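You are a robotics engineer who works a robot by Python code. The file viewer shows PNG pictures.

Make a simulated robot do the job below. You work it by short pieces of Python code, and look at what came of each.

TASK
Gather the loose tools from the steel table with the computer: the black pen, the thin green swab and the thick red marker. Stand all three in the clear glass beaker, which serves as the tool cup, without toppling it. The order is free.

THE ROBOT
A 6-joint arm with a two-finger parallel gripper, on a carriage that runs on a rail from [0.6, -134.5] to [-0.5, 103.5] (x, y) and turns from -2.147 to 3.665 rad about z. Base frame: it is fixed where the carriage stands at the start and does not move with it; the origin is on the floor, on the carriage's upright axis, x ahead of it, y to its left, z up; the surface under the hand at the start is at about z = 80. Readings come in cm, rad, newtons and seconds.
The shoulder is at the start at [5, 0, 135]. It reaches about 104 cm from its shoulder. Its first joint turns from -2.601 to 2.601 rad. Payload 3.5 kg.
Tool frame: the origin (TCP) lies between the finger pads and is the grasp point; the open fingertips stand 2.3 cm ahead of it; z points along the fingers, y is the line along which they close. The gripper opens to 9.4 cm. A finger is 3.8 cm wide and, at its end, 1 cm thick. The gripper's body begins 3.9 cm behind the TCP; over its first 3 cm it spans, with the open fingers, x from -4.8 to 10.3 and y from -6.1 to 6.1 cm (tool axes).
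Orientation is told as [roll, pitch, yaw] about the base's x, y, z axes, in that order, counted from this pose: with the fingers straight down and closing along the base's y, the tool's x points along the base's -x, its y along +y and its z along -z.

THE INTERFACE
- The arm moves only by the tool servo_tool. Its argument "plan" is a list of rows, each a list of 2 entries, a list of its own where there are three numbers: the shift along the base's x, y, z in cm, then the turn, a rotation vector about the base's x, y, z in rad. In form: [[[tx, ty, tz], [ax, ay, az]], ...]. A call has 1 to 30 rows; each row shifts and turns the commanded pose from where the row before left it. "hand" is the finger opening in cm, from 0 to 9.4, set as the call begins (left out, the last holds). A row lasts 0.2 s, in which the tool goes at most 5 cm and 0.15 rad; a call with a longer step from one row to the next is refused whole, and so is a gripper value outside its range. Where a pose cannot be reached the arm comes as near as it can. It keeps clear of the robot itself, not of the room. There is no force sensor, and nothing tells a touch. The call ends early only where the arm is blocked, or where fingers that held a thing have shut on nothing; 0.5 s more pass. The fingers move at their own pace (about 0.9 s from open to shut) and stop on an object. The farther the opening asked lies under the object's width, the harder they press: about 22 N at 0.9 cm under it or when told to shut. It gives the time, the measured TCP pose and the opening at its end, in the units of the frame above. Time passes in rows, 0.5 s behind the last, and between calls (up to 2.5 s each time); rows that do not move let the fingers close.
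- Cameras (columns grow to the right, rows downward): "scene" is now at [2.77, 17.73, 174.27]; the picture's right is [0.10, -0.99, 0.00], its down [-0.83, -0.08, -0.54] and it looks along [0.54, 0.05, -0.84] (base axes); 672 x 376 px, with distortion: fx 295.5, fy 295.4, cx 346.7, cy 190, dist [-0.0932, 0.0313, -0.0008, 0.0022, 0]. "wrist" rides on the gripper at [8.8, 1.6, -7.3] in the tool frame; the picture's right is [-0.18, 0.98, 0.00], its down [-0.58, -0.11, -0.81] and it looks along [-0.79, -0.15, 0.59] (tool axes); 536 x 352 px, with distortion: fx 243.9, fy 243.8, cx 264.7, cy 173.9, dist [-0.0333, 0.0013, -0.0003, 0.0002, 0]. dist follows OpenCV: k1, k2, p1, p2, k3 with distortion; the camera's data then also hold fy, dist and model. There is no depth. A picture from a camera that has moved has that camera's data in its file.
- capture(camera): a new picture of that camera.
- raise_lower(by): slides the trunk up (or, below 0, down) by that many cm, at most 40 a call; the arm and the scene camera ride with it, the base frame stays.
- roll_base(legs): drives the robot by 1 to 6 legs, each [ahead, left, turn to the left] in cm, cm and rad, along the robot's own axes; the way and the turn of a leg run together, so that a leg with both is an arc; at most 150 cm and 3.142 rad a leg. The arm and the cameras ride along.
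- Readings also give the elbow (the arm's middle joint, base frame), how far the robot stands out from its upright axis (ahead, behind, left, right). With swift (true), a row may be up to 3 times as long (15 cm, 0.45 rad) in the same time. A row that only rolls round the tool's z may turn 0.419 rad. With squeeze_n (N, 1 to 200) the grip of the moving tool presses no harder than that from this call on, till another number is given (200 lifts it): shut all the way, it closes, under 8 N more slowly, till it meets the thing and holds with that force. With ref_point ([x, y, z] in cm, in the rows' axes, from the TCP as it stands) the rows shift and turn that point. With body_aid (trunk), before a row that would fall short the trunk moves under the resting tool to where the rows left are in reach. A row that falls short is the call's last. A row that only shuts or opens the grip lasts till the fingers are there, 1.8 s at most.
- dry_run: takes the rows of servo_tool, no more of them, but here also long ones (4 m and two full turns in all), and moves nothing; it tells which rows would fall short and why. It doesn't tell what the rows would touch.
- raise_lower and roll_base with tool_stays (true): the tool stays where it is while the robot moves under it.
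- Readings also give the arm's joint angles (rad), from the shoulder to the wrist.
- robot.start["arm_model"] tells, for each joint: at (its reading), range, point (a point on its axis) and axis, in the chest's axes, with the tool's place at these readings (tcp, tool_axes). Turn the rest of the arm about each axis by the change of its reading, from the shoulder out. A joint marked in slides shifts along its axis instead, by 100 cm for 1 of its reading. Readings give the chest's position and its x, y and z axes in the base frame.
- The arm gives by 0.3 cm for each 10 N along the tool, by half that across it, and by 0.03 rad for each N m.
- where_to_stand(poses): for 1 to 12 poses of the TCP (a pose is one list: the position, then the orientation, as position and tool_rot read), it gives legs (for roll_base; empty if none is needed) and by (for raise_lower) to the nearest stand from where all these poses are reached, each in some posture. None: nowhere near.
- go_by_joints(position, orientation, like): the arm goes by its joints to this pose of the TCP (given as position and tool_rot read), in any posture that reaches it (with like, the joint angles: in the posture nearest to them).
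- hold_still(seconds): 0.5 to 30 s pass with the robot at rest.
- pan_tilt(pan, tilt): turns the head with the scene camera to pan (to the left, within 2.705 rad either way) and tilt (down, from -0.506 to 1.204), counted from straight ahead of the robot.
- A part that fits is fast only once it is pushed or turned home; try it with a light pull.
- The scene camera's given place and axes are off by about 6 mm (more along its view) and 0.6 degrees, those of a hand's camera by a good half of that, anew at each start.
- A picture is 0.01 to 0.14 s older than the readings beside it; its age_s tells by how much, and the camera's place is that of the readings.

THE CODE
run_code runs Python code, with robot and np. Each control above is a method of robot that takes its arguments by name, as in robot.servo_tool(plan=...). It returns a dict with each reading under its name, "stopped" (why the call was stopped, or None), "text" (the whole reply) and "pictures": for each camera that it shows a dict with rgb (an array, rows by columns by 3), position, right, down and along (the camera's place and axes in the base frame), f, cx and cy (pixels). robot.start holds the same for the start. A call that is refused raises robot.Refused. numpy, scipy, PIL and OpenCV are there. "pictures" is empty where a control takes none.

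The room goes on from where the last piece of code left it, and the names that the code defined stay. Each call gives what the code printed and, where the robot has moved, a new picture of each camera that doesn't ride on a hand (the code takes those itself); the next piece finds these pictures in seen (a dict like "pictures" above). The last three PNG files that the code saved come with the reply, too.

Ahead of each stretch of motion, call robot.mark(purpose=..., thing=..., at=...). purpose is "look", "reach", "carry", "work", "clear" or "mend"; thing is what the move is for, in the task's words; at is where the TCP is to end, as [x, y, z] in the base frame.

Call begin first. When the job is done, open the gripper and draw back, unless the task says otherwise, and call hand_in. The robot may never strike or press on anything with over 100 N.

Request:
begin()

```text
The code runs in /workdir/runs/start0.
clock: 0.0
position: [39.59, 37.21, 117.84]
tool_rot: [0.001, 0.001, -0.001]
grip_width: 9.41
joint angles: [-0.822, 0.0, 0.059, 0.047, 0.0, -1.571, 0.822]
elbow: [32.48, 29.82, 134.82]
trunk travel left (down, up): [-87.5, 9.5]
robot x, y, heading: [-0.04, -0.22, 0.002]
stands out: [44.8, 28.7, 124.5, 155.6]
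chest position: [-0.03, -0.01, 135.04]
chest axes: [[1.0, 0.0, 0.0], [0.0, 1.0, 0.0], [0.0, 0.0, 1.0]]
head pan, tilt: [0.099, 0.995]
at 0 s; pictures: scene
```

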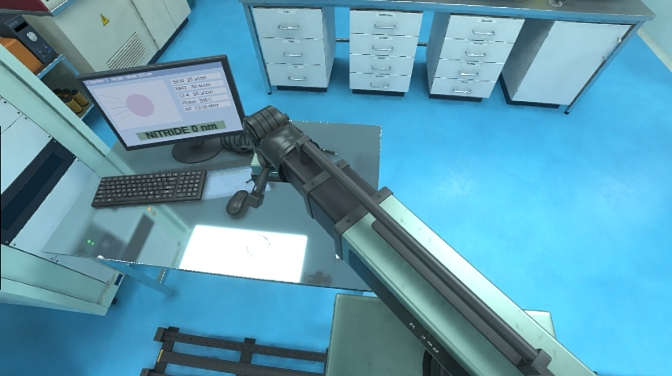

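```python
import json
from PIL import Image
s=robot.start
for k,v in s.items():
    if k!='pictures': print(k, v)
for c,p in s['pictures'].items():
    print(c,{k:v for k,v in p.items() if k!='rgb'})
r=robot.capture(camera='wrist')
w=r['pictures']['wrist']
print({k:v for k,v in w.items() if k!='rgb'})
Image.fromarray(w['rgb']).resize((1608,1056),Image.LANCZOS).save('w0.png')
sc=s['pictures']['scene']
Image.fromarray(sc['rgb']).resize((2016,1128),Image.LANCZOS).save('s0.png')
```

```text
stopped None
text clock: 0.0
position: [39.59, 37.21, 117.84]
tool_rot: [0.001, 0.001, -0.001]
grip_width: 9.41
joint angles: [-0.822, 0.0, 0.059, 0.047, 0.0, -1.571, 0.822]
elbow: [32.48, 29.82, 134.82]
trunk travel left (down, up): [-87.5, 9.5]
robot x, y, heading: [-0.04, -0.22, 0.002]
stands out: [44.8, 28.7, 124.5, 155.6]
chest position: [-0.03, -0.01, 135.04]
chest axes: [[1.0, 0.0, 0.0], [0.0, 1.0, 0.0], [0.0, 0.0, 1.0]]
head pan, tilt: [0.099, 0.995]
clock 0.0
position [39.59, 37.21, 117.84]
tool_rot [0.001, 0.001, -0.001]
grip_width 9.41
joint angles [-0.822, 0.0, 0.059, 0.047, 0.0, -1.571, 0.822]
elbow [32.48, 29.82, 134.82]
trunk travel left (down, up) [-87.5, 9.5]
robot x, y, heading [-0.04, -0.22, 0.002]
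stands out [44.8, 28.7, 124.5, 155.6]
chest position [-0.03, -0.01, 135.04]
chest axes [[1.0, 0.0, 0.0], [0.0, 1.0, 0.0], [0.0, 0.0, 1.0]]
head pan, tilt [0.099, 0.995]
arm_model {'at': [-0.82205, 0.0, 0.06004, 0.04765, 0.0, -1.5708, 0.82222], 'range': [[-2.56563, 2.56563], [0.0, 0.0], [0.0, 0.24435], [0.0, 0.24435], [-2.86234, 2.86234], [-2.00713, 2.00713], [-3.00197, 3.00197]], 'point': [[5.0, 0.0, -11.0], [5.0, 0.0, 0.0], [28.14, 24.91, 0.0], [32.74, 29.86, 0.0], [32.74, 29.86, 0.0], [39.55, 37.19, 0.0], [39.55, 37.19, -6.5]], 'axis': [[0.0, 0.0, -1.0], [0.0, 0.0, 0.0], [0.6807, 0.7326, 0.0], [0.6807, 0.7326, 0.0], [0.6807, 0.7326, 0.0], [0.7326, -0.6807, 0.0001], [0.0, -0.0001, -1.0]], 'slides': [False, False, True, True, False, False, False], 'tcp': [39.55, 37.19, -17.2], 'tool_axes': [[-1.0, 0.0001, 0.0], [0.0001, 1.0, -0.0001], [0.0, -0.0001, -1.0]]}
scene {'position': array([  2.77,  17.73, 174.27]), 'right': array([ 0.0996, -0.995 ,  0.    ]), 'down': array([-0.8348, -0.0836, -0.5442]), 'along': array([ 0.5415,  0.0542, -0.8389]), 'f': 295.5, 'cx': 346.7, 'cy': 190.0, 'fy': 295.4, 'dist': array([-0.0932,  0.0313, -0.0008,  0.0022,  0.    ]), 'model': 'radial', 'age_s': 0.089}
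wrist {'position': array([ 30.72,  38.83, 125.18]), 'right': array([0.1854, 0.9827, 0.0025]), 'down': array([ 0.5808, -0.1116,  0.8064]), 'along': array([ 0.7927, -0.1481, -0.5914]), 'f': 243.9, 'cx': 264.7, 'cy': 173.9, 'fy': 243.8, 'dist': array([-0.0333,  0.0013, -0.0003,  0.0002,  0.    ]), 'model': 'radial', 'age_s': 0.098}
{'position': array([ 30.72,  38.83, 125.18]), 'right': array([0.1854, 0.9827, 0.0025]), 'down': array([ 0.5808, -0.1116,  0.8064]), 'along': array([ 0.7927, -0.1481, -0.5914]), 'f': 243.9, 'cx': 264.7, 'cy': 173.9, 'fy': 243.8, 'dist': array([-0.0333,  0.0013, -0.0003,  0.0002,  0.    ]), 'model': 'radial', 'age_s': 0.098}
at 0 s; pictures: w0.png
```

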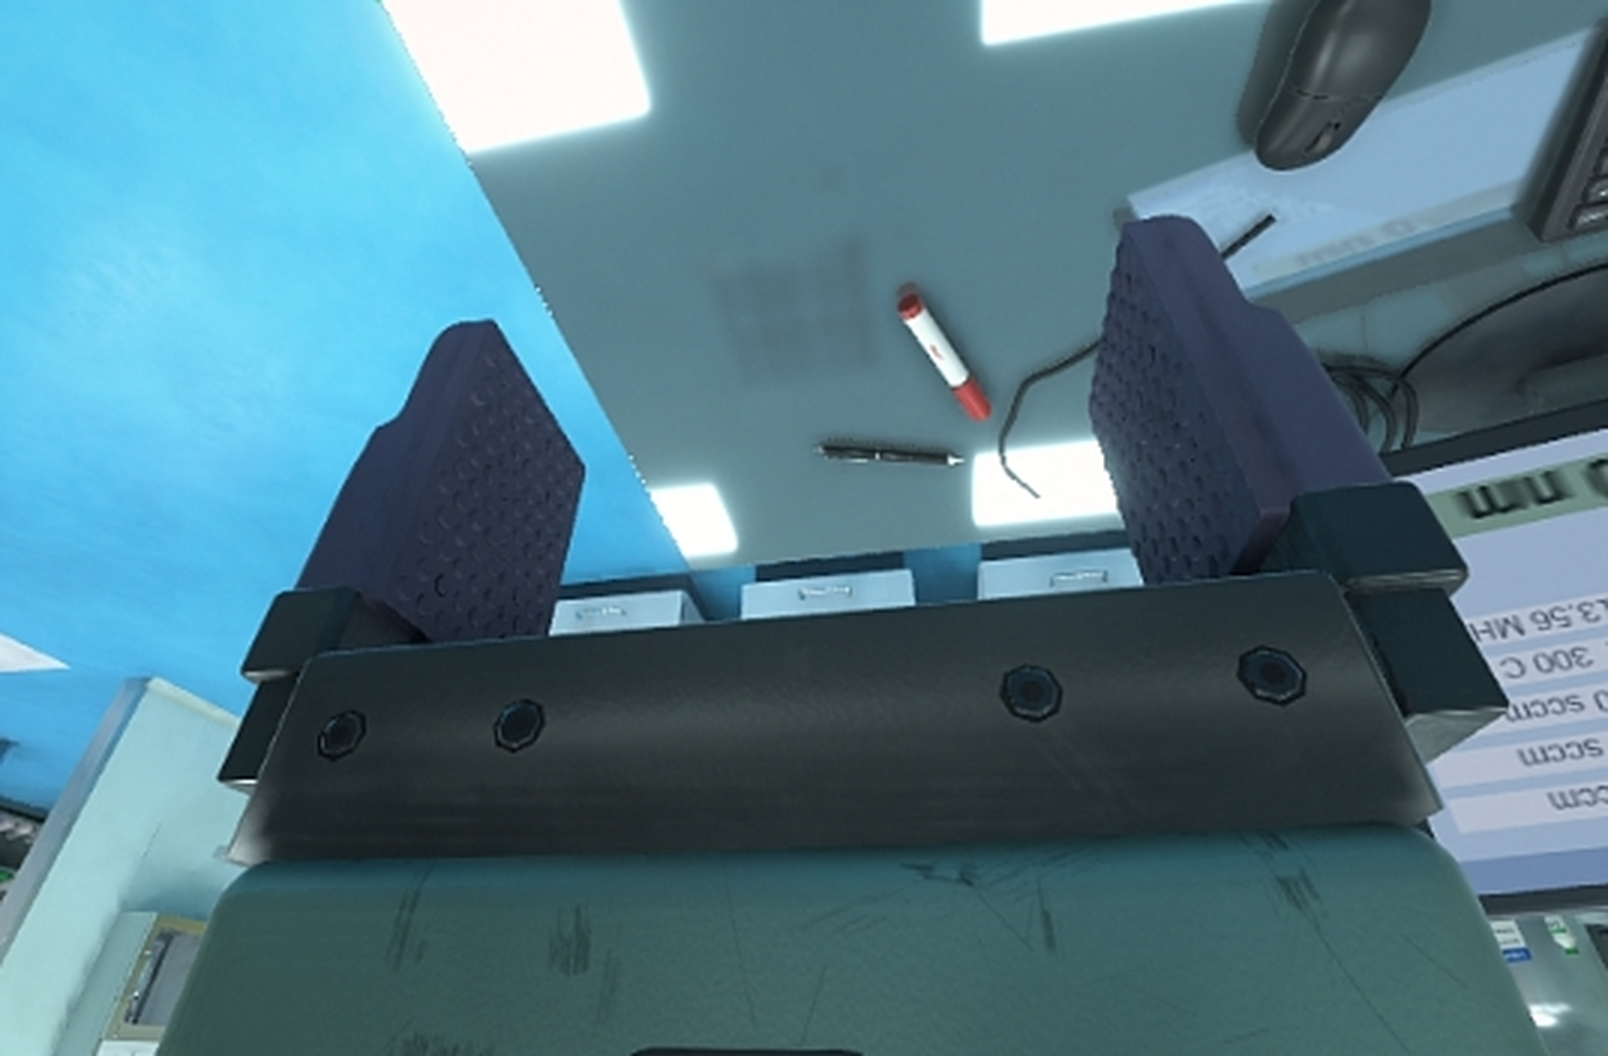

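View /workdir/runs/start0/s0.png

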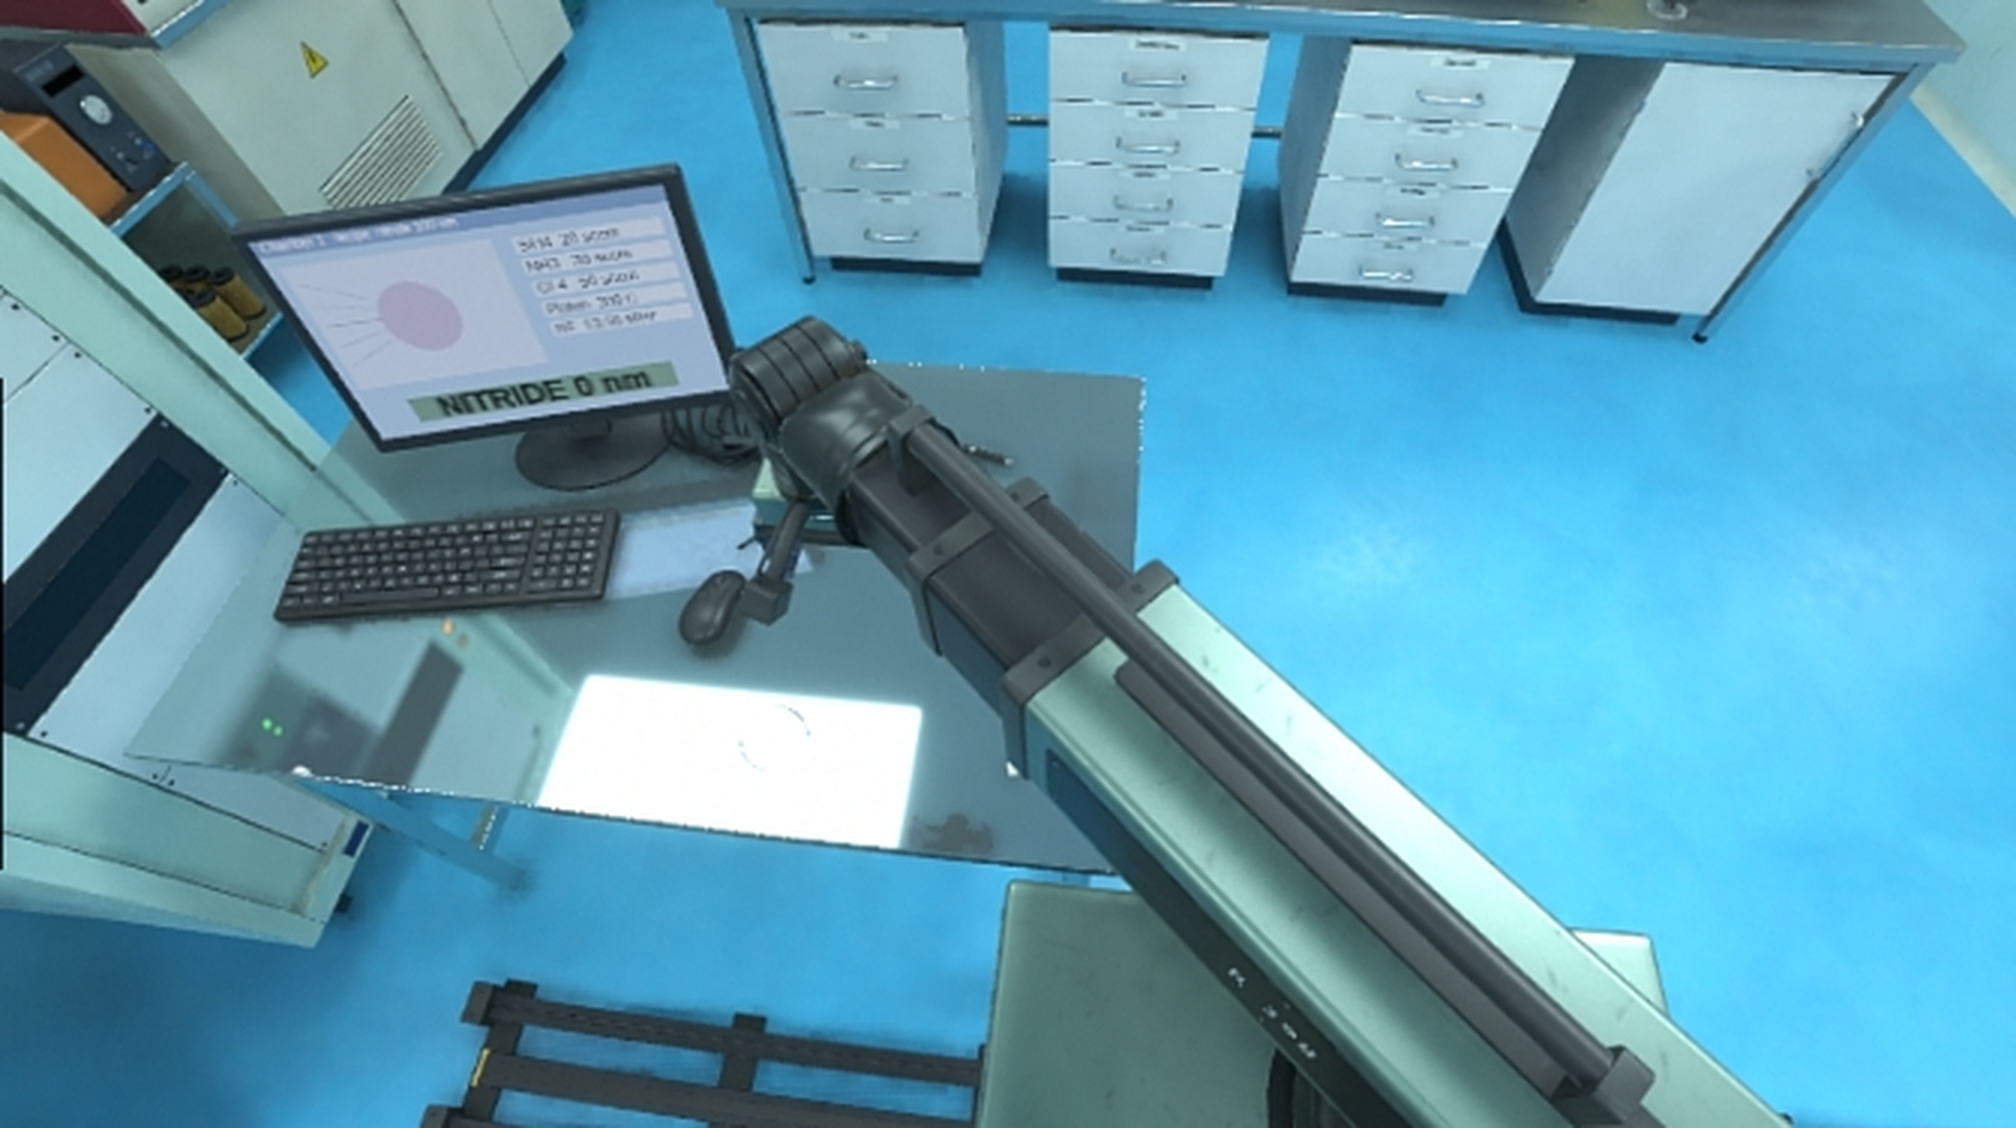

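```python
import cv2
from scipy.spatial.transform import Rotation as Rot
def KD(p):
    return np.array([[p['f'],0,p['cx']],[0,p.get('fy',p['f']),p['cy']],[0,0,1.]]), np.array(p['dist'],float)
def Rcam(p): return np.stack([p['right'],p['down'],p['along']],1)
def ray(p,u,v):
    K,D=KD(p)
    n=cv2.undistortPoints(np.array([[[u,v]]],float),K,D)[0,0]
    d=Rcam(p)@np.array([n[0],n[1],1.]); return d/np.linalg.norm(d)
def onz(p,u,v,z):
    d=ray(p,u,v); o=np.array(p['position']); return o+d*(z-o[2])/d[2]
def proj(p,P):
    K,D=KD(p); P=np.atleast_2d(np.array(P,float))
    c=(P-np.array(p['position']))@Rcam(p)
    return cv2.projectPoints(c,np.zeros(3),np.zeros(3),K,D)[0][:,0]
def tri(obs):
    A=np.zeros((3,3));b=np.zeros(3)
    for p,u,v in obs:
        d=ray(p,u,v);M=np.eye(3)-np.outer(d,d);A+=M;b+=M@np.array(p['position'])
    X=np.linalg.solve(A,b)
    return X,[np.round(proj(p,X)[0]-[u,v],1) for p,u,v in obs]
def crop(p,x0,y0,x1,y1,k,name,gamma=1,stretch=False):
    a=p['rgb'][y0:y1,x0:x1].astype(float)
    if stretch:
        lo,hi=np.percentile(a,0.2),np.percentile(a,99.8); a=np.clip((a-lo)/(hi-lo),0,1)*255
    a=(255*(a/255)**gamma).astype(np.uint8)
    Image.fromarray(a).resize(((x1-x0)*k,(y1-y0)*k),Image.BICUBIC).save(name)
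sc0=sc;w0=w
crop(sc0,170,200,350,300,8,'c1.png',gamma=3)
crop(sc0,200,100,400,220,8,'c2.png')
crop(w0,200,40,440,200,6,'c3.png')
for n,(u,v) in dict(m1=(908/3,303/3),m2=(980/3,413/3),p1=(815/3,452/3),p2=(963/3,461/3),mouse=(1340/3,70/3)).items():
    print(n,onz(w0,u,v,80.7).round(1))
for n,(u,v) in dict(bk=(258,246),pen=(1012/3,461/3),c1=(1143/3,378/3),c2=(125/3,755/3),c3=(1110/3,872/3),mouse=(712/3,605/3)).items():
    print(n,onz(sc0,u,v,80).round(1))
```

```text
m1 [65.3 40.9 80.7]
m2 [77.9 46.3 80.7]
p1 [80.2 31.5 80.7]
p2 [84.  44.8 80.7]
mouse [53.5 66.2 80.7]
bk [37.8 51.8 80. ]
pen [81.1 29.5 80. ]
c1 [98.9 12.  80. ]
c2 [ 26.4 130.1  80. ]
c3 [26.8 12.8 80. ]
mouse [54.3 64.3 80. ]
at 0 s; pictures: c1.png, c2.png, c3.png
```

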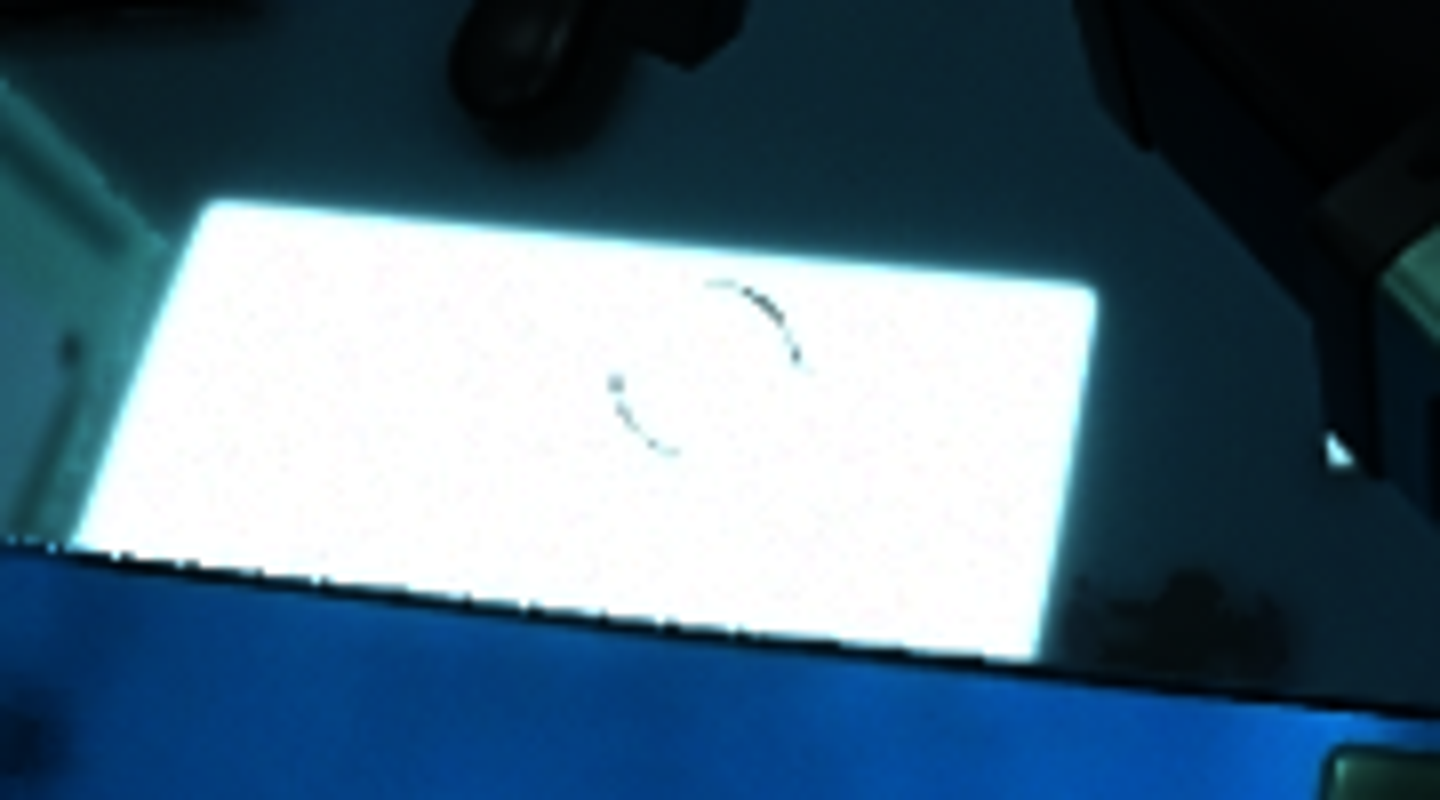

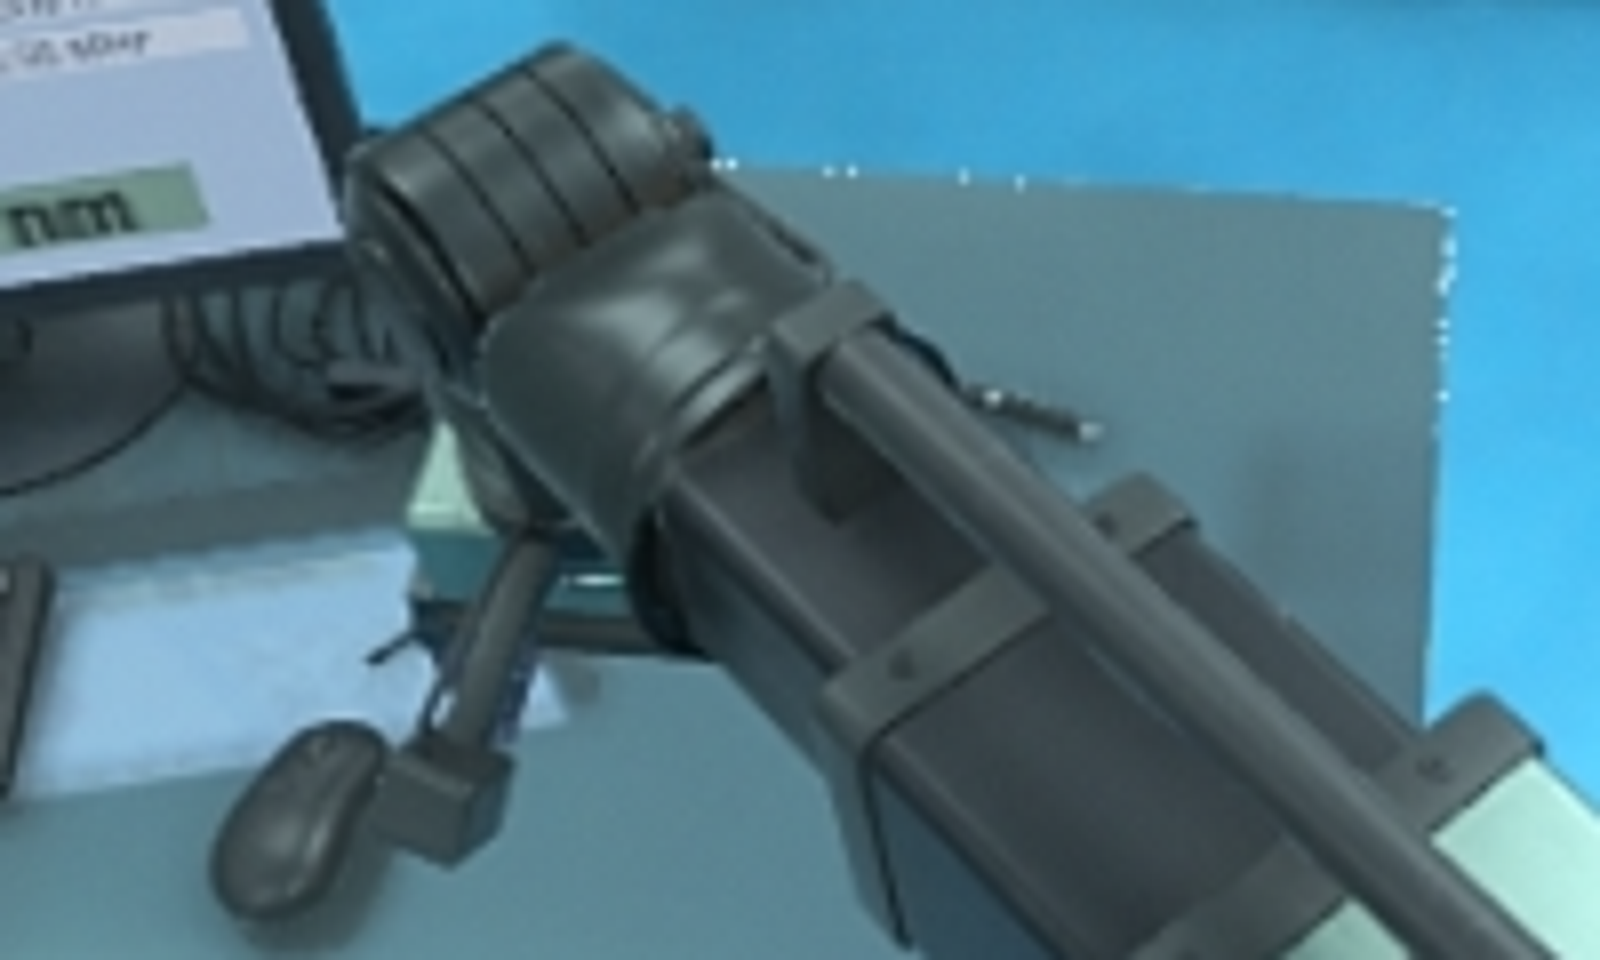

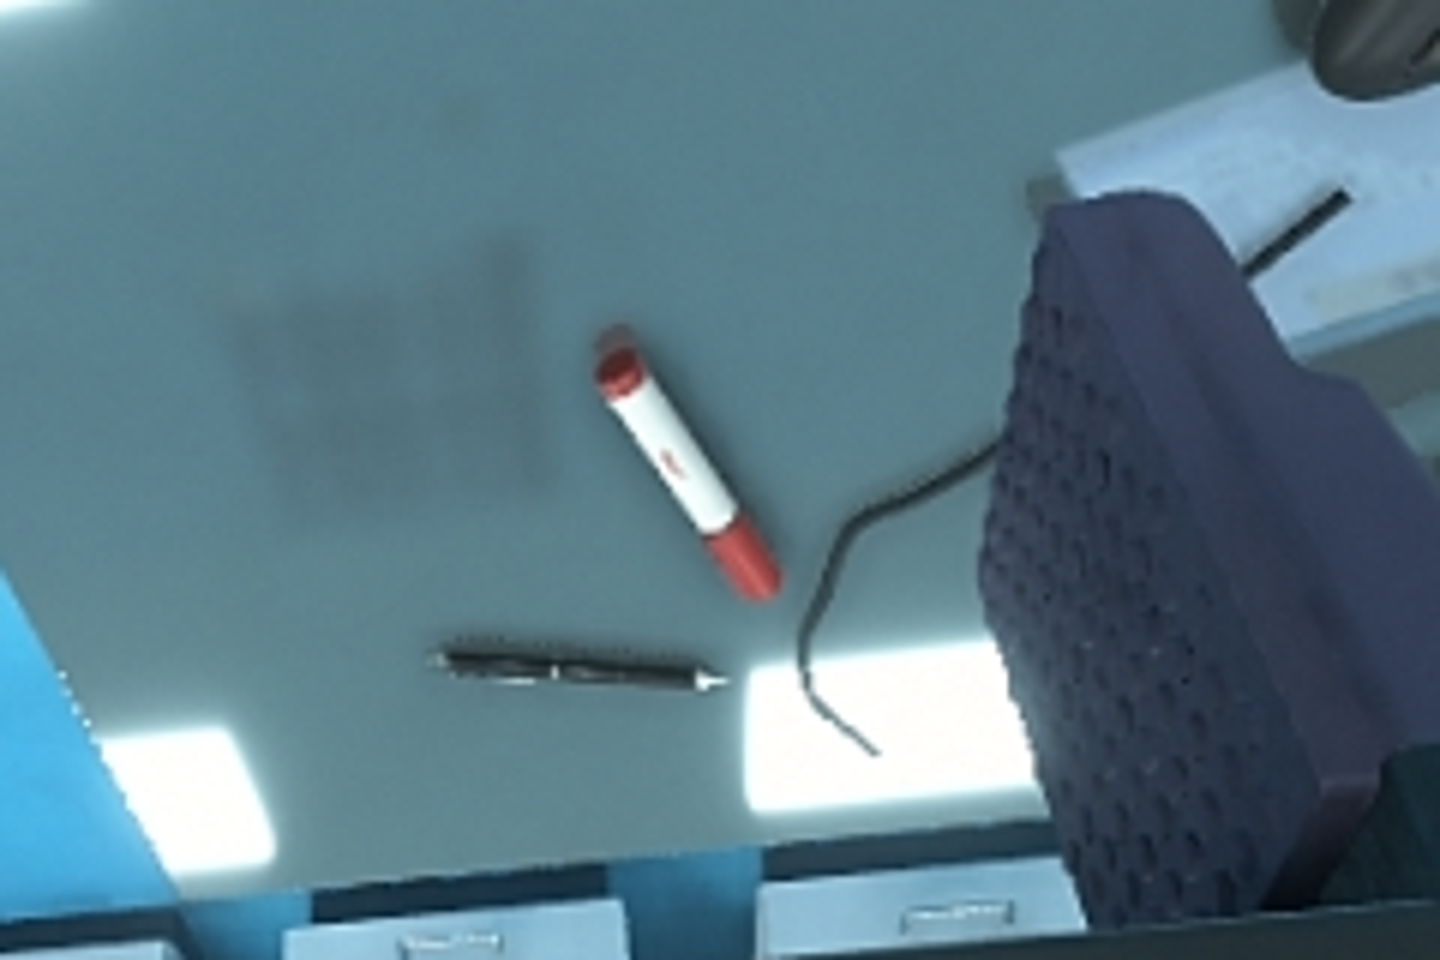

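```python
def ortho(p,x0,x1,y0,y1,z,k):
    # picture: up = +x, left = +y
    xs=np.arange(x1,x0,-1/k); ys=np.arange(y1,y0,-1/k)
    X,Y=np.meshgrid(xs,ys,indexing='ij')
    P=np.stack([X,Y,np.full_like(X,z)],-1).reshape(-1,3)
    c=(P-np.array(p['position']))@Rcam(p)
    K,D=KD(p)
    x=c[:,0]/c[:,2];y=c[:,1]/c[:,2];r2=x*x+y*y
    f=1+D[0]*r2+D[1]*r2*r2
    xd=x*f+2*D[2]*x*y+D[3]*(r2+2*x*x); yd=y*f+D[2]*(r2+2*y*y)+2*D[3]*x*y
    u=K[0,0]*xd+K[0,2];v=K[1,1]*yd+K[1,2]
    bad=(c[:,2]<=0)|(r2>3); u[bad]=-10
    return cv2.remap(p['rgb'],u.reshape(X.shape).astype(np.float32),v.reshape(X.shape).astype(np.float32),cv2.INTER_CUBIC)
def grid(im,x0,x1,y0,y1,k,st=10):
    im=im.copy()
    for x in np.arange(np.ceil(x0/st)*st,x1+.01,st):
        for y in np.arange(np.ceil(y0/st)*st,y1+.01,st):
            cv2.drawMarker(im,(int(round((y1-y)*k)),int(round((x1-x)*k))),(255,160,0),cv2.MARKER_CROSS,7,1)
        cv2.putText(im,'%g'%x,(2,int((x1-x)*k)+4),0,.45,(255,160,0),1)
    for y in np.arange(np.ceil(y0/st)*st,y1+.01,st):
        cv2.putText(im,'%g'%y,(int((y1-y)*k)-8,12),0,.45,(255,160,0),1)
    return im
B=(20,105,5,95)
Image.fromarray(np.hstack([grid(ortho(p,*B,80,10),*B,10) for p in (sc0,w0)])).save('o.png')
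print(robot.dry_run(plan=[[[0,0,-20],[0,0,0]],[[30,0,-15],[0,0,0]]])['text'])
print(robot.dry_run(plan=[[[30,0,0],[0,0,0]],[[14,0,-35],[0,0,0]]])['text'])
```

```text
would fall short: row 1, 2 (row 1: the arm can't take that pose from this posture; short by 19.9 cm and 0.0 rad; the last pose is in reach with the trunk moved by -35.0 cm; with body_aid the robot looks for a place from which the rows are in reach)
would fall short: row 2 (row 2: the arm can't take that pose from this posture; short by 37.8 cm and 0.0 rad; no clear posture reaches the last pose from here; with body_aid the robot looks for a place from which the rows are in reach)
at 0 s; pictures: scene, o.png
```

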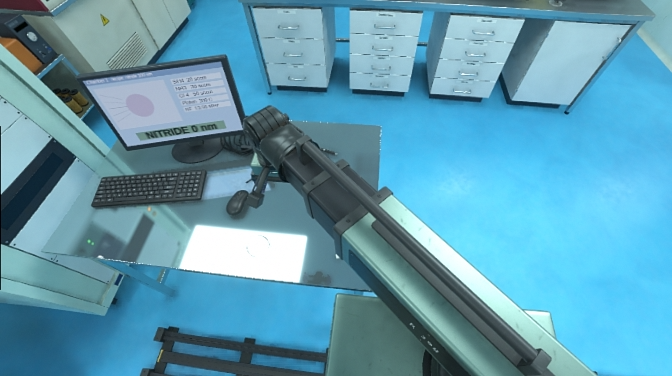

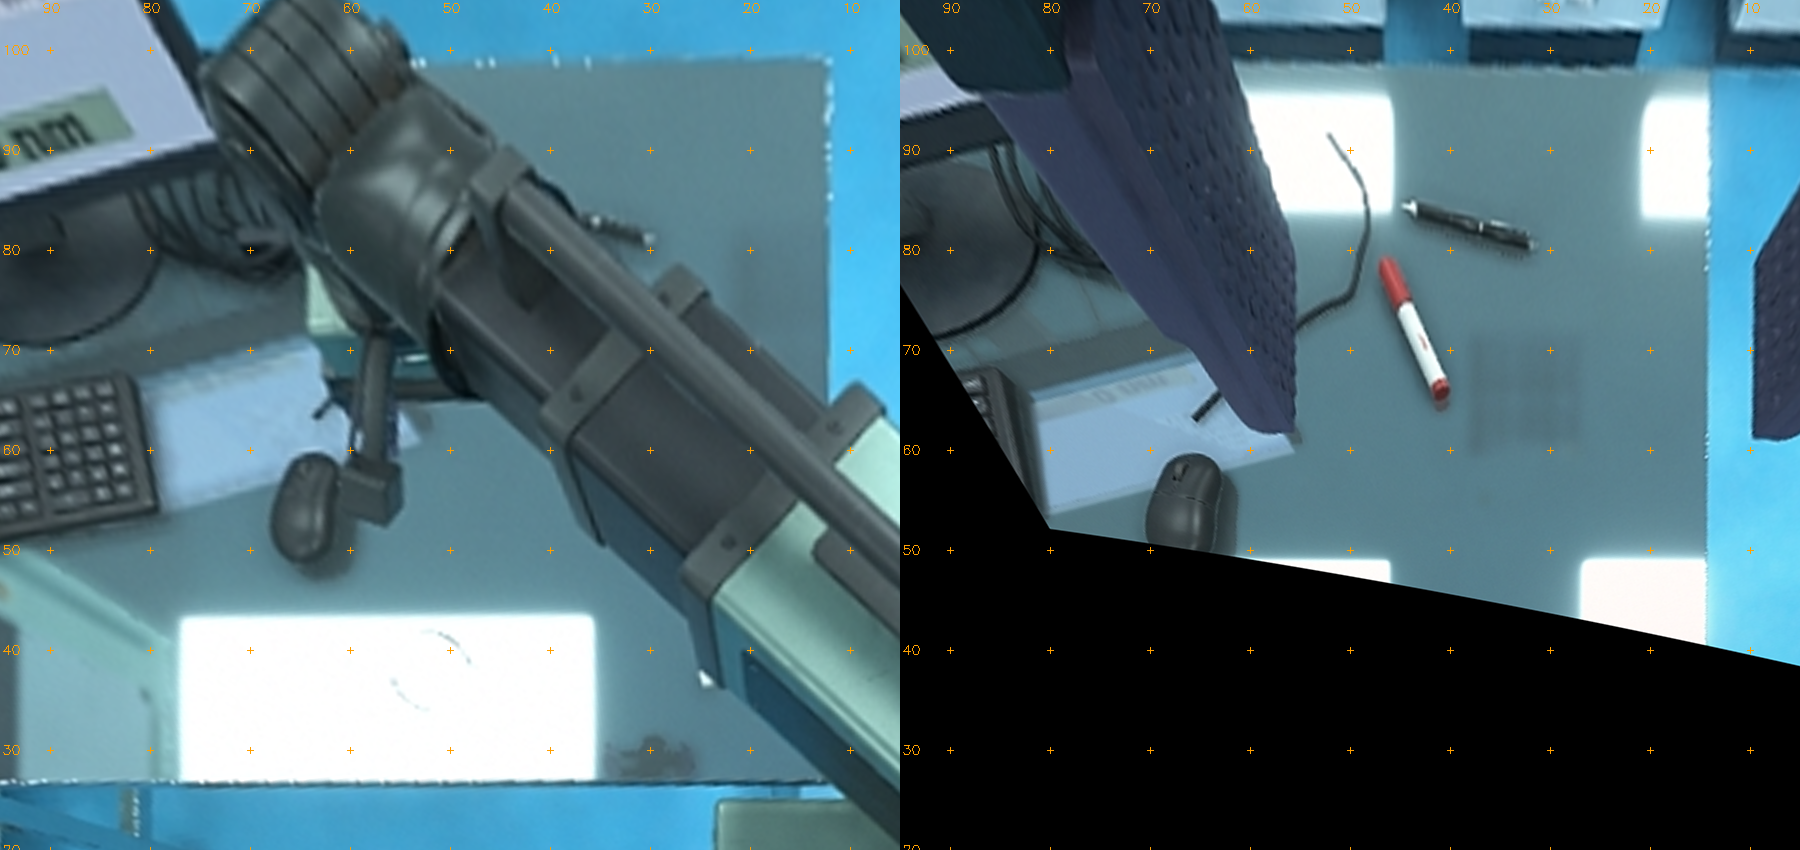

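```python
R0=np.diag([-1.,1,-1])
def Rtool(r): return Rot.from_euler('xyz',r['tool_rot']).as_matrix()@R0
def Ryaw(a): return Rot.from_euler('z',a).as_matrix()@R0
AM=robot.start['arm_model']
def fk(q,chest=np.zeros(3),Rc=np.eye(3)):
    p=np.array(AM['tcp'],float);R=np.array(AM['tool_axes'],float).T
    for i in range(6,-1,-1):
        ax=np.array(AM['axis'][i],float);d=q[i]-AM['at'][i]
        if not ax.any(): continue
        ax/=np.linalg.norm(ax)
        if AM['slides'][i]: p=p+ax*d*100
        else:
            M=Rot.from_rotvec(ax*d).as_matrix();o=np.array(AM['point'][i]);p=o+M@(p-o);R=M@R
    return np.array(chest)+Rc@p,Rc@R
LW=17.2
def rows_from(poses):
    return [[(b[0]-a[0]).round(4).tolist(),Rot.from_matrix(b[1]@a[1].T).as_rotvec().round(5).tolist()] for a,b in zip(poses[:-1],poses[1:])]
def prof(n):
    m=max(1,min(3,n//3)); v=np.array([min(1,(i+1)/(m+1),(n-i)/(m+1)) for i in range(n)]); return np.r_[0,np.cumsum(v)/v.sum()]
def timed(f,vmax=4.5,wmax=0.14,nmin=1):
    for n in range(nmin,31):
        rows=rows_from([f(s) for s in prof(n)])
        if max(np.linalg.norm(r[0]) for r in rows)<=vmax and max(np.linalg.norm(r[1]) for r in rows)<=wmax: return rows
    raise ValueError('too long')
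def flat_plan(st,xy,R1,**k):
    # wrist centre keeps its height; TCP ends at xy
    p0=np.array(st['position']);Ra=Rtool(st);c0=p0-LW*Ra[:,2]
    c1=np.r_[np.array(xy)[:2]-LW*R1[:2,2],c0[2]]
    rv=Rot.from_matrix(R1@Ra.T).as_rotvec()
    def f(s):
        R=Rot.from_rotvec(rv*s).as_matrix()@Ra; return c0+(c1-c0)*s+LW*R[:,2],R
    return timed(f,**k)
def show(r):
    print({k:r[k] for k in ('clock','position','tool_rot','grip_width','joint angles','chest position','stopped') if k in r})
def cap(c): return robot.capture(camera=c)['pictures'][c]
def big(p,name,k=3): 
    h,w_=p['rgb'].shape[:2]; Image.fromarray(p['rgb']).resize((w_*k,h*k),Image.BICUBIC).save(name)
st=robot.start
print(fk(st['joint angles'],st['chest position']))
for dz in (-0.5,-2,-4): print(dz,robot.dry_run(plan=[[[0,0,dz],[0,0,0]]])['text'])
pl=flat_plan(st,[67.1,41.6],Ryaw(0.40)); print(len(pl),robot.dry_run(plan=pl)['text'])
for rad in (40,41,42,85,86,87):
    t=np.array([5,0])+rad*np.array([.6807,.7326]); print(rad,robot.dry_run(plan=[[[t[0]-39.55,t[1]-37.19,0],[0,0,0]]])['text'])
```

```text
(array([ 39.40447624,  37.05195227, 117.84000034]), array([[-9.99999993e-01, -7.00035891e-05, -1.36148566e-04],
       [-6.99700230e-05,  9.99999977e-01, -2.46509141e-04],
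       [ 1.36175818e-04, -2.46499613e-04, -9.99999965e-01]]))
-0.5 would fall short: row 1 (row 1: the arm can't take that pose from this posture; short by 0.5 cm and 0.0 rad; no clear posture reaches the last pose from here; with body_aid the robot looks for a place from which the rows are in reach)
-2 would fall short: row 1 (row 1: the arm can't take that pose from this posture; short by 2.0 cm and 0.0 rad; no clear posture reaches the last pose from here; with body_aid the robot looks for a place from which the rows are in reach)
-4 would fall short: row 1 (row 1: the arm can't take that pose from this posture; short by 3.9 cm and 0.0 rad; no clear posture reaches the last pose from here; with body_aid the robot looks for a place from which the rows are in reach)
10 every row is in reach
40 would fall short: row 1 (row 1: joint 2, 3 at its end (1 is at the shoulder); short by 0.7 cm and 0.0 rad; no clear posture reaches the last pose from here; with body_aid the robot looks for a place from which the rows are in reach)
41 every row is in reach
42 every row is in reach
85 every row is in reach
86 every row is in reach
87 every row is in reach
at 0 s; pictures: scene
```

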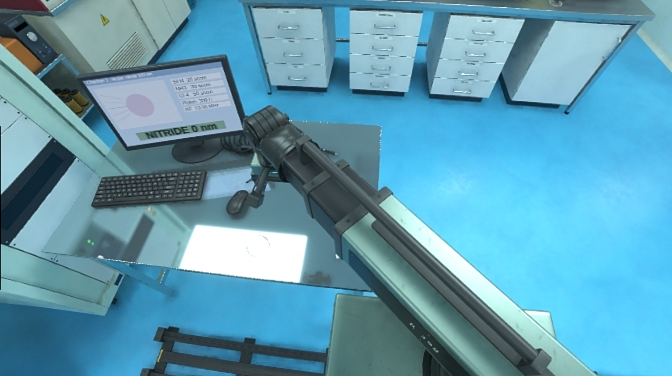

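```python
robot.mark(purpose='reach',thing='thick red marker',at=[67.1,41.4,82.5])
st=robot.servo_tool(plan=flat_plan(st,[67.1,41.4],Ryaw(0.40)),hand=5.0); show(st)
sc1=cap('scene');w1=cap('wrist')
crop(sc1,170,100,400,310,6,'c1.png'); big(w1,'w.png')
```

```text
{'clock': 2.5, 'position': [67.07, 41.46, 117.79], 'tool_rot': [0.0, -0.003, 0.403], 'grip_width': 4.95, 'joint angles': [-0.588, 0.0, 0.178, 0.168, 0.0, -1.567, 0.187], 'chest position': [-0.04, -0.01, 135.04], 'stopped': None}
at 3 s; pictures: scene, c1.png, w.png
```

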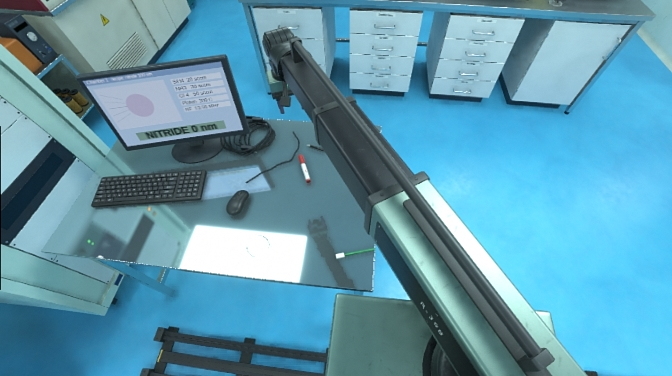

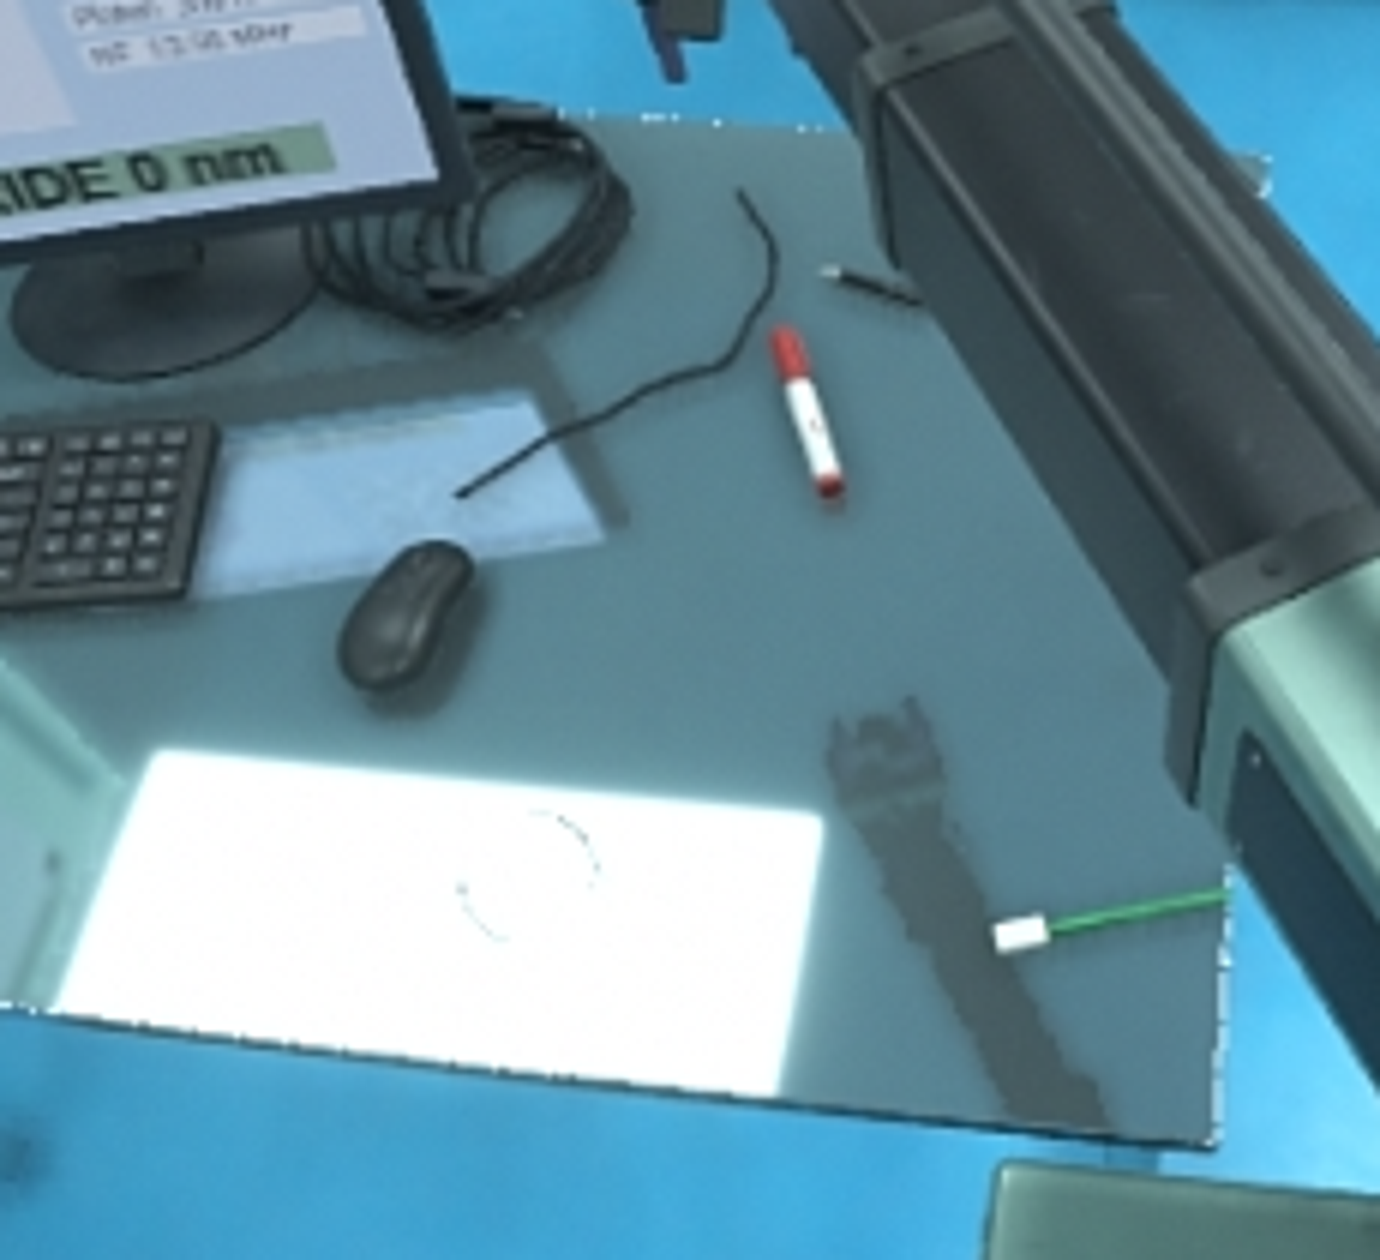

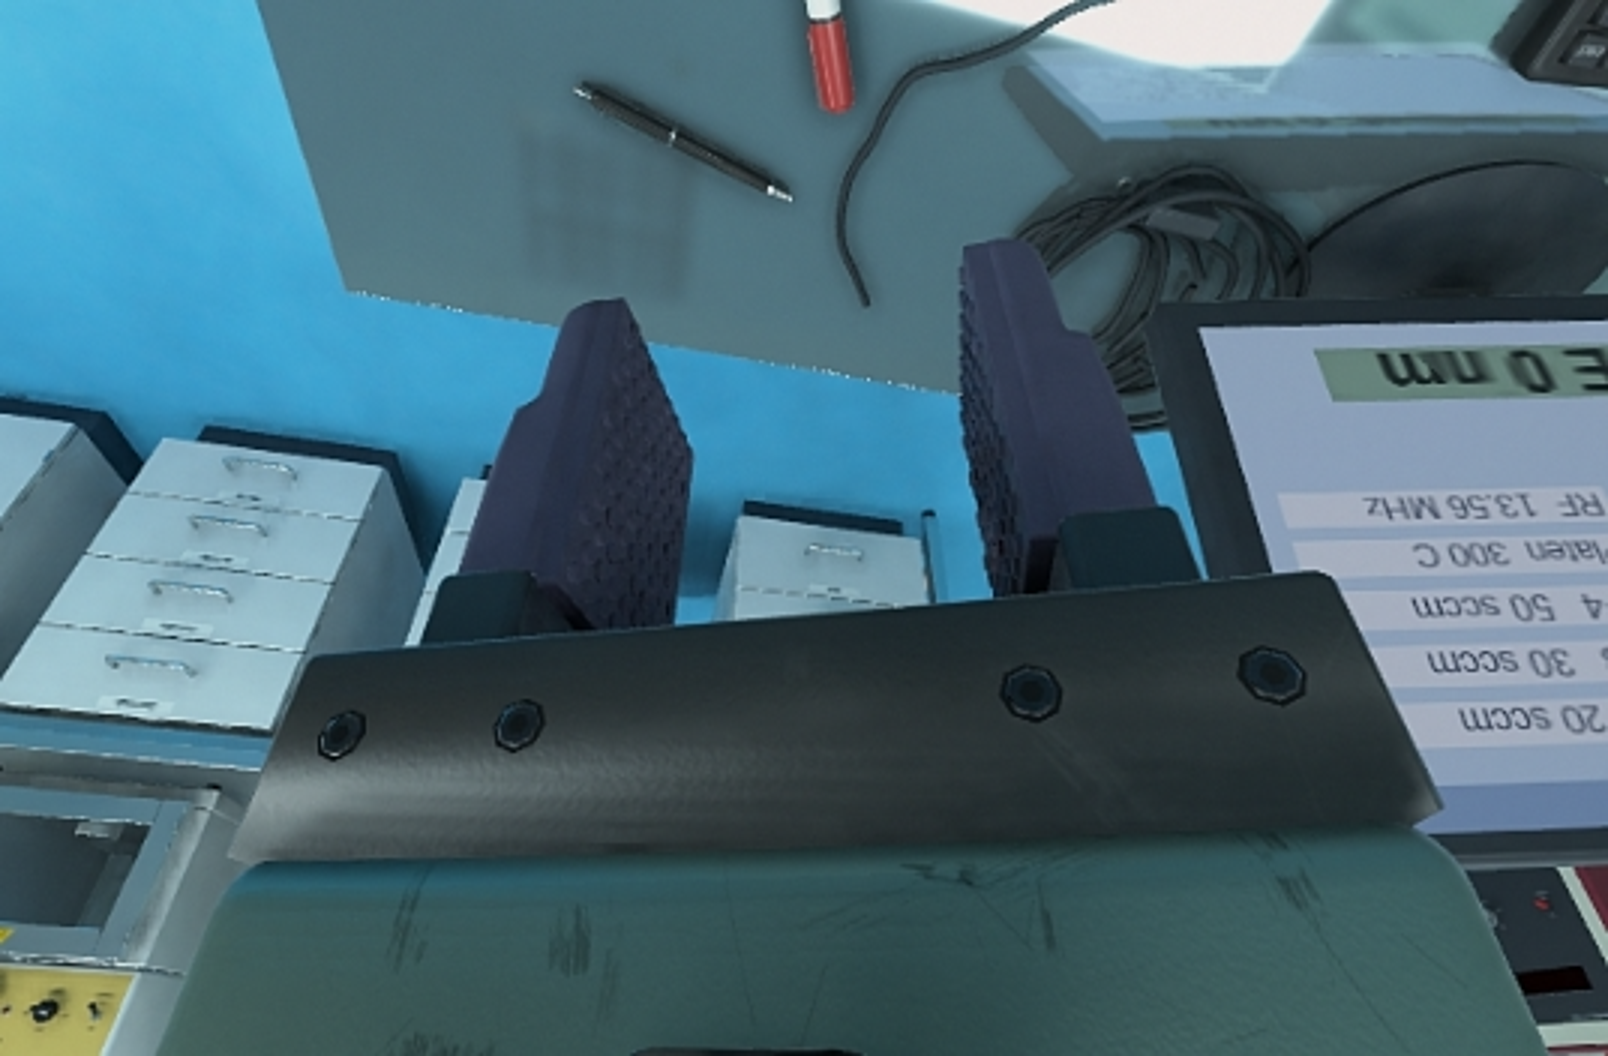

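```python
for n,a,b in [('clicker',(815,452),(576,90)),('tip',(963,461),(793,200)),('cord',(1039,497),(867,305))]:
    print(n,tri([(w0,a[0]/3-.33,a[1]/3-.33),(w1,b[0]/3-.33,b[1]/3-.33)]))
st=robot.raise_lower(by=-27); show(st)
sc2=cap('scene');w2=cap('wrist')
big(sc2,'s.png'); big(w2,'w.png')
```

```text
clicker (array([78.95389959, 31.58899032, 81.66027908]), [array([-0.2,  0.1]), array([0.3, 0. ])])
tip (array([83.08570759, 44.77459491, 81.30624374]), [array([ 0.5, -0. ]), array([-0.7, -0.2])])
cord (array([89.91764892, 51.90689076, 81.25509638]), [array([-0.1,  0. ]), array([0.1, 0. ])])
{'clock': 6.0, 'position': [67.02, 41.44, 90.9], 'tool_rot': [0.0, -0.003, 0.403], 'grip_width': 4.95, 'joint angles': [-0.588, 0.0, 0.178, 0.168, 0.0, -1.567, 0.187], 'chest position': [-0.06, 0.08, 108.03], 'stopped': None}
at 6 s; pictures: scene, w.png
```

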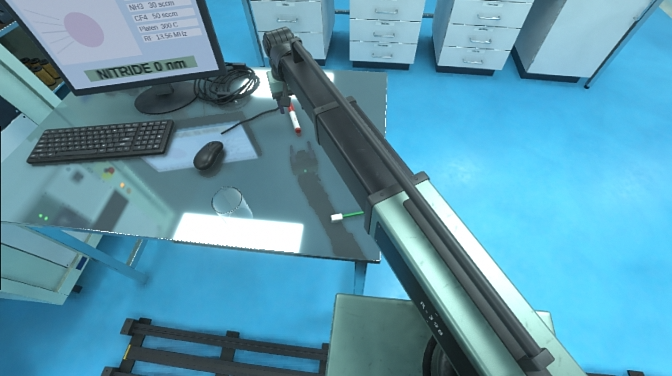

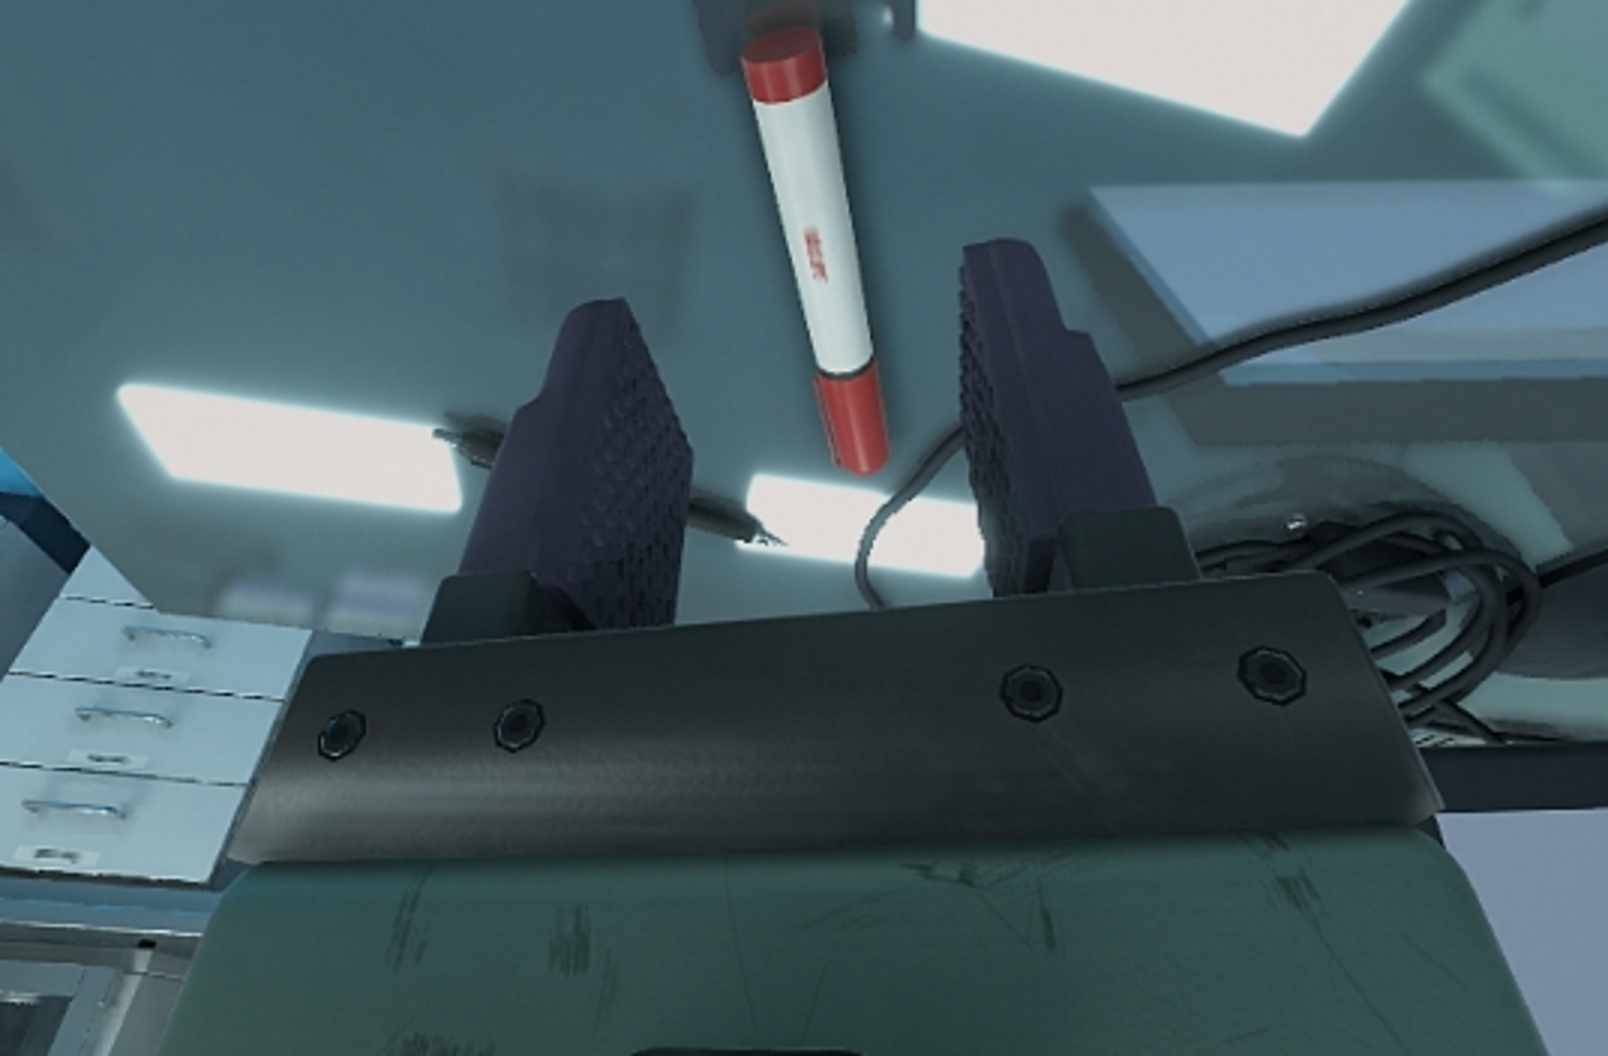

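```python
crop(sc2,195,170,275,240,16,'c1.png')
crop(sc2,190,60,400,280,6,'c2.png')
crop(sc1,230,220,290,275,16,'c3.png',gamma=4)
```

```text
at 6 s; pictures: c1.png, c2.png, c3.png
```

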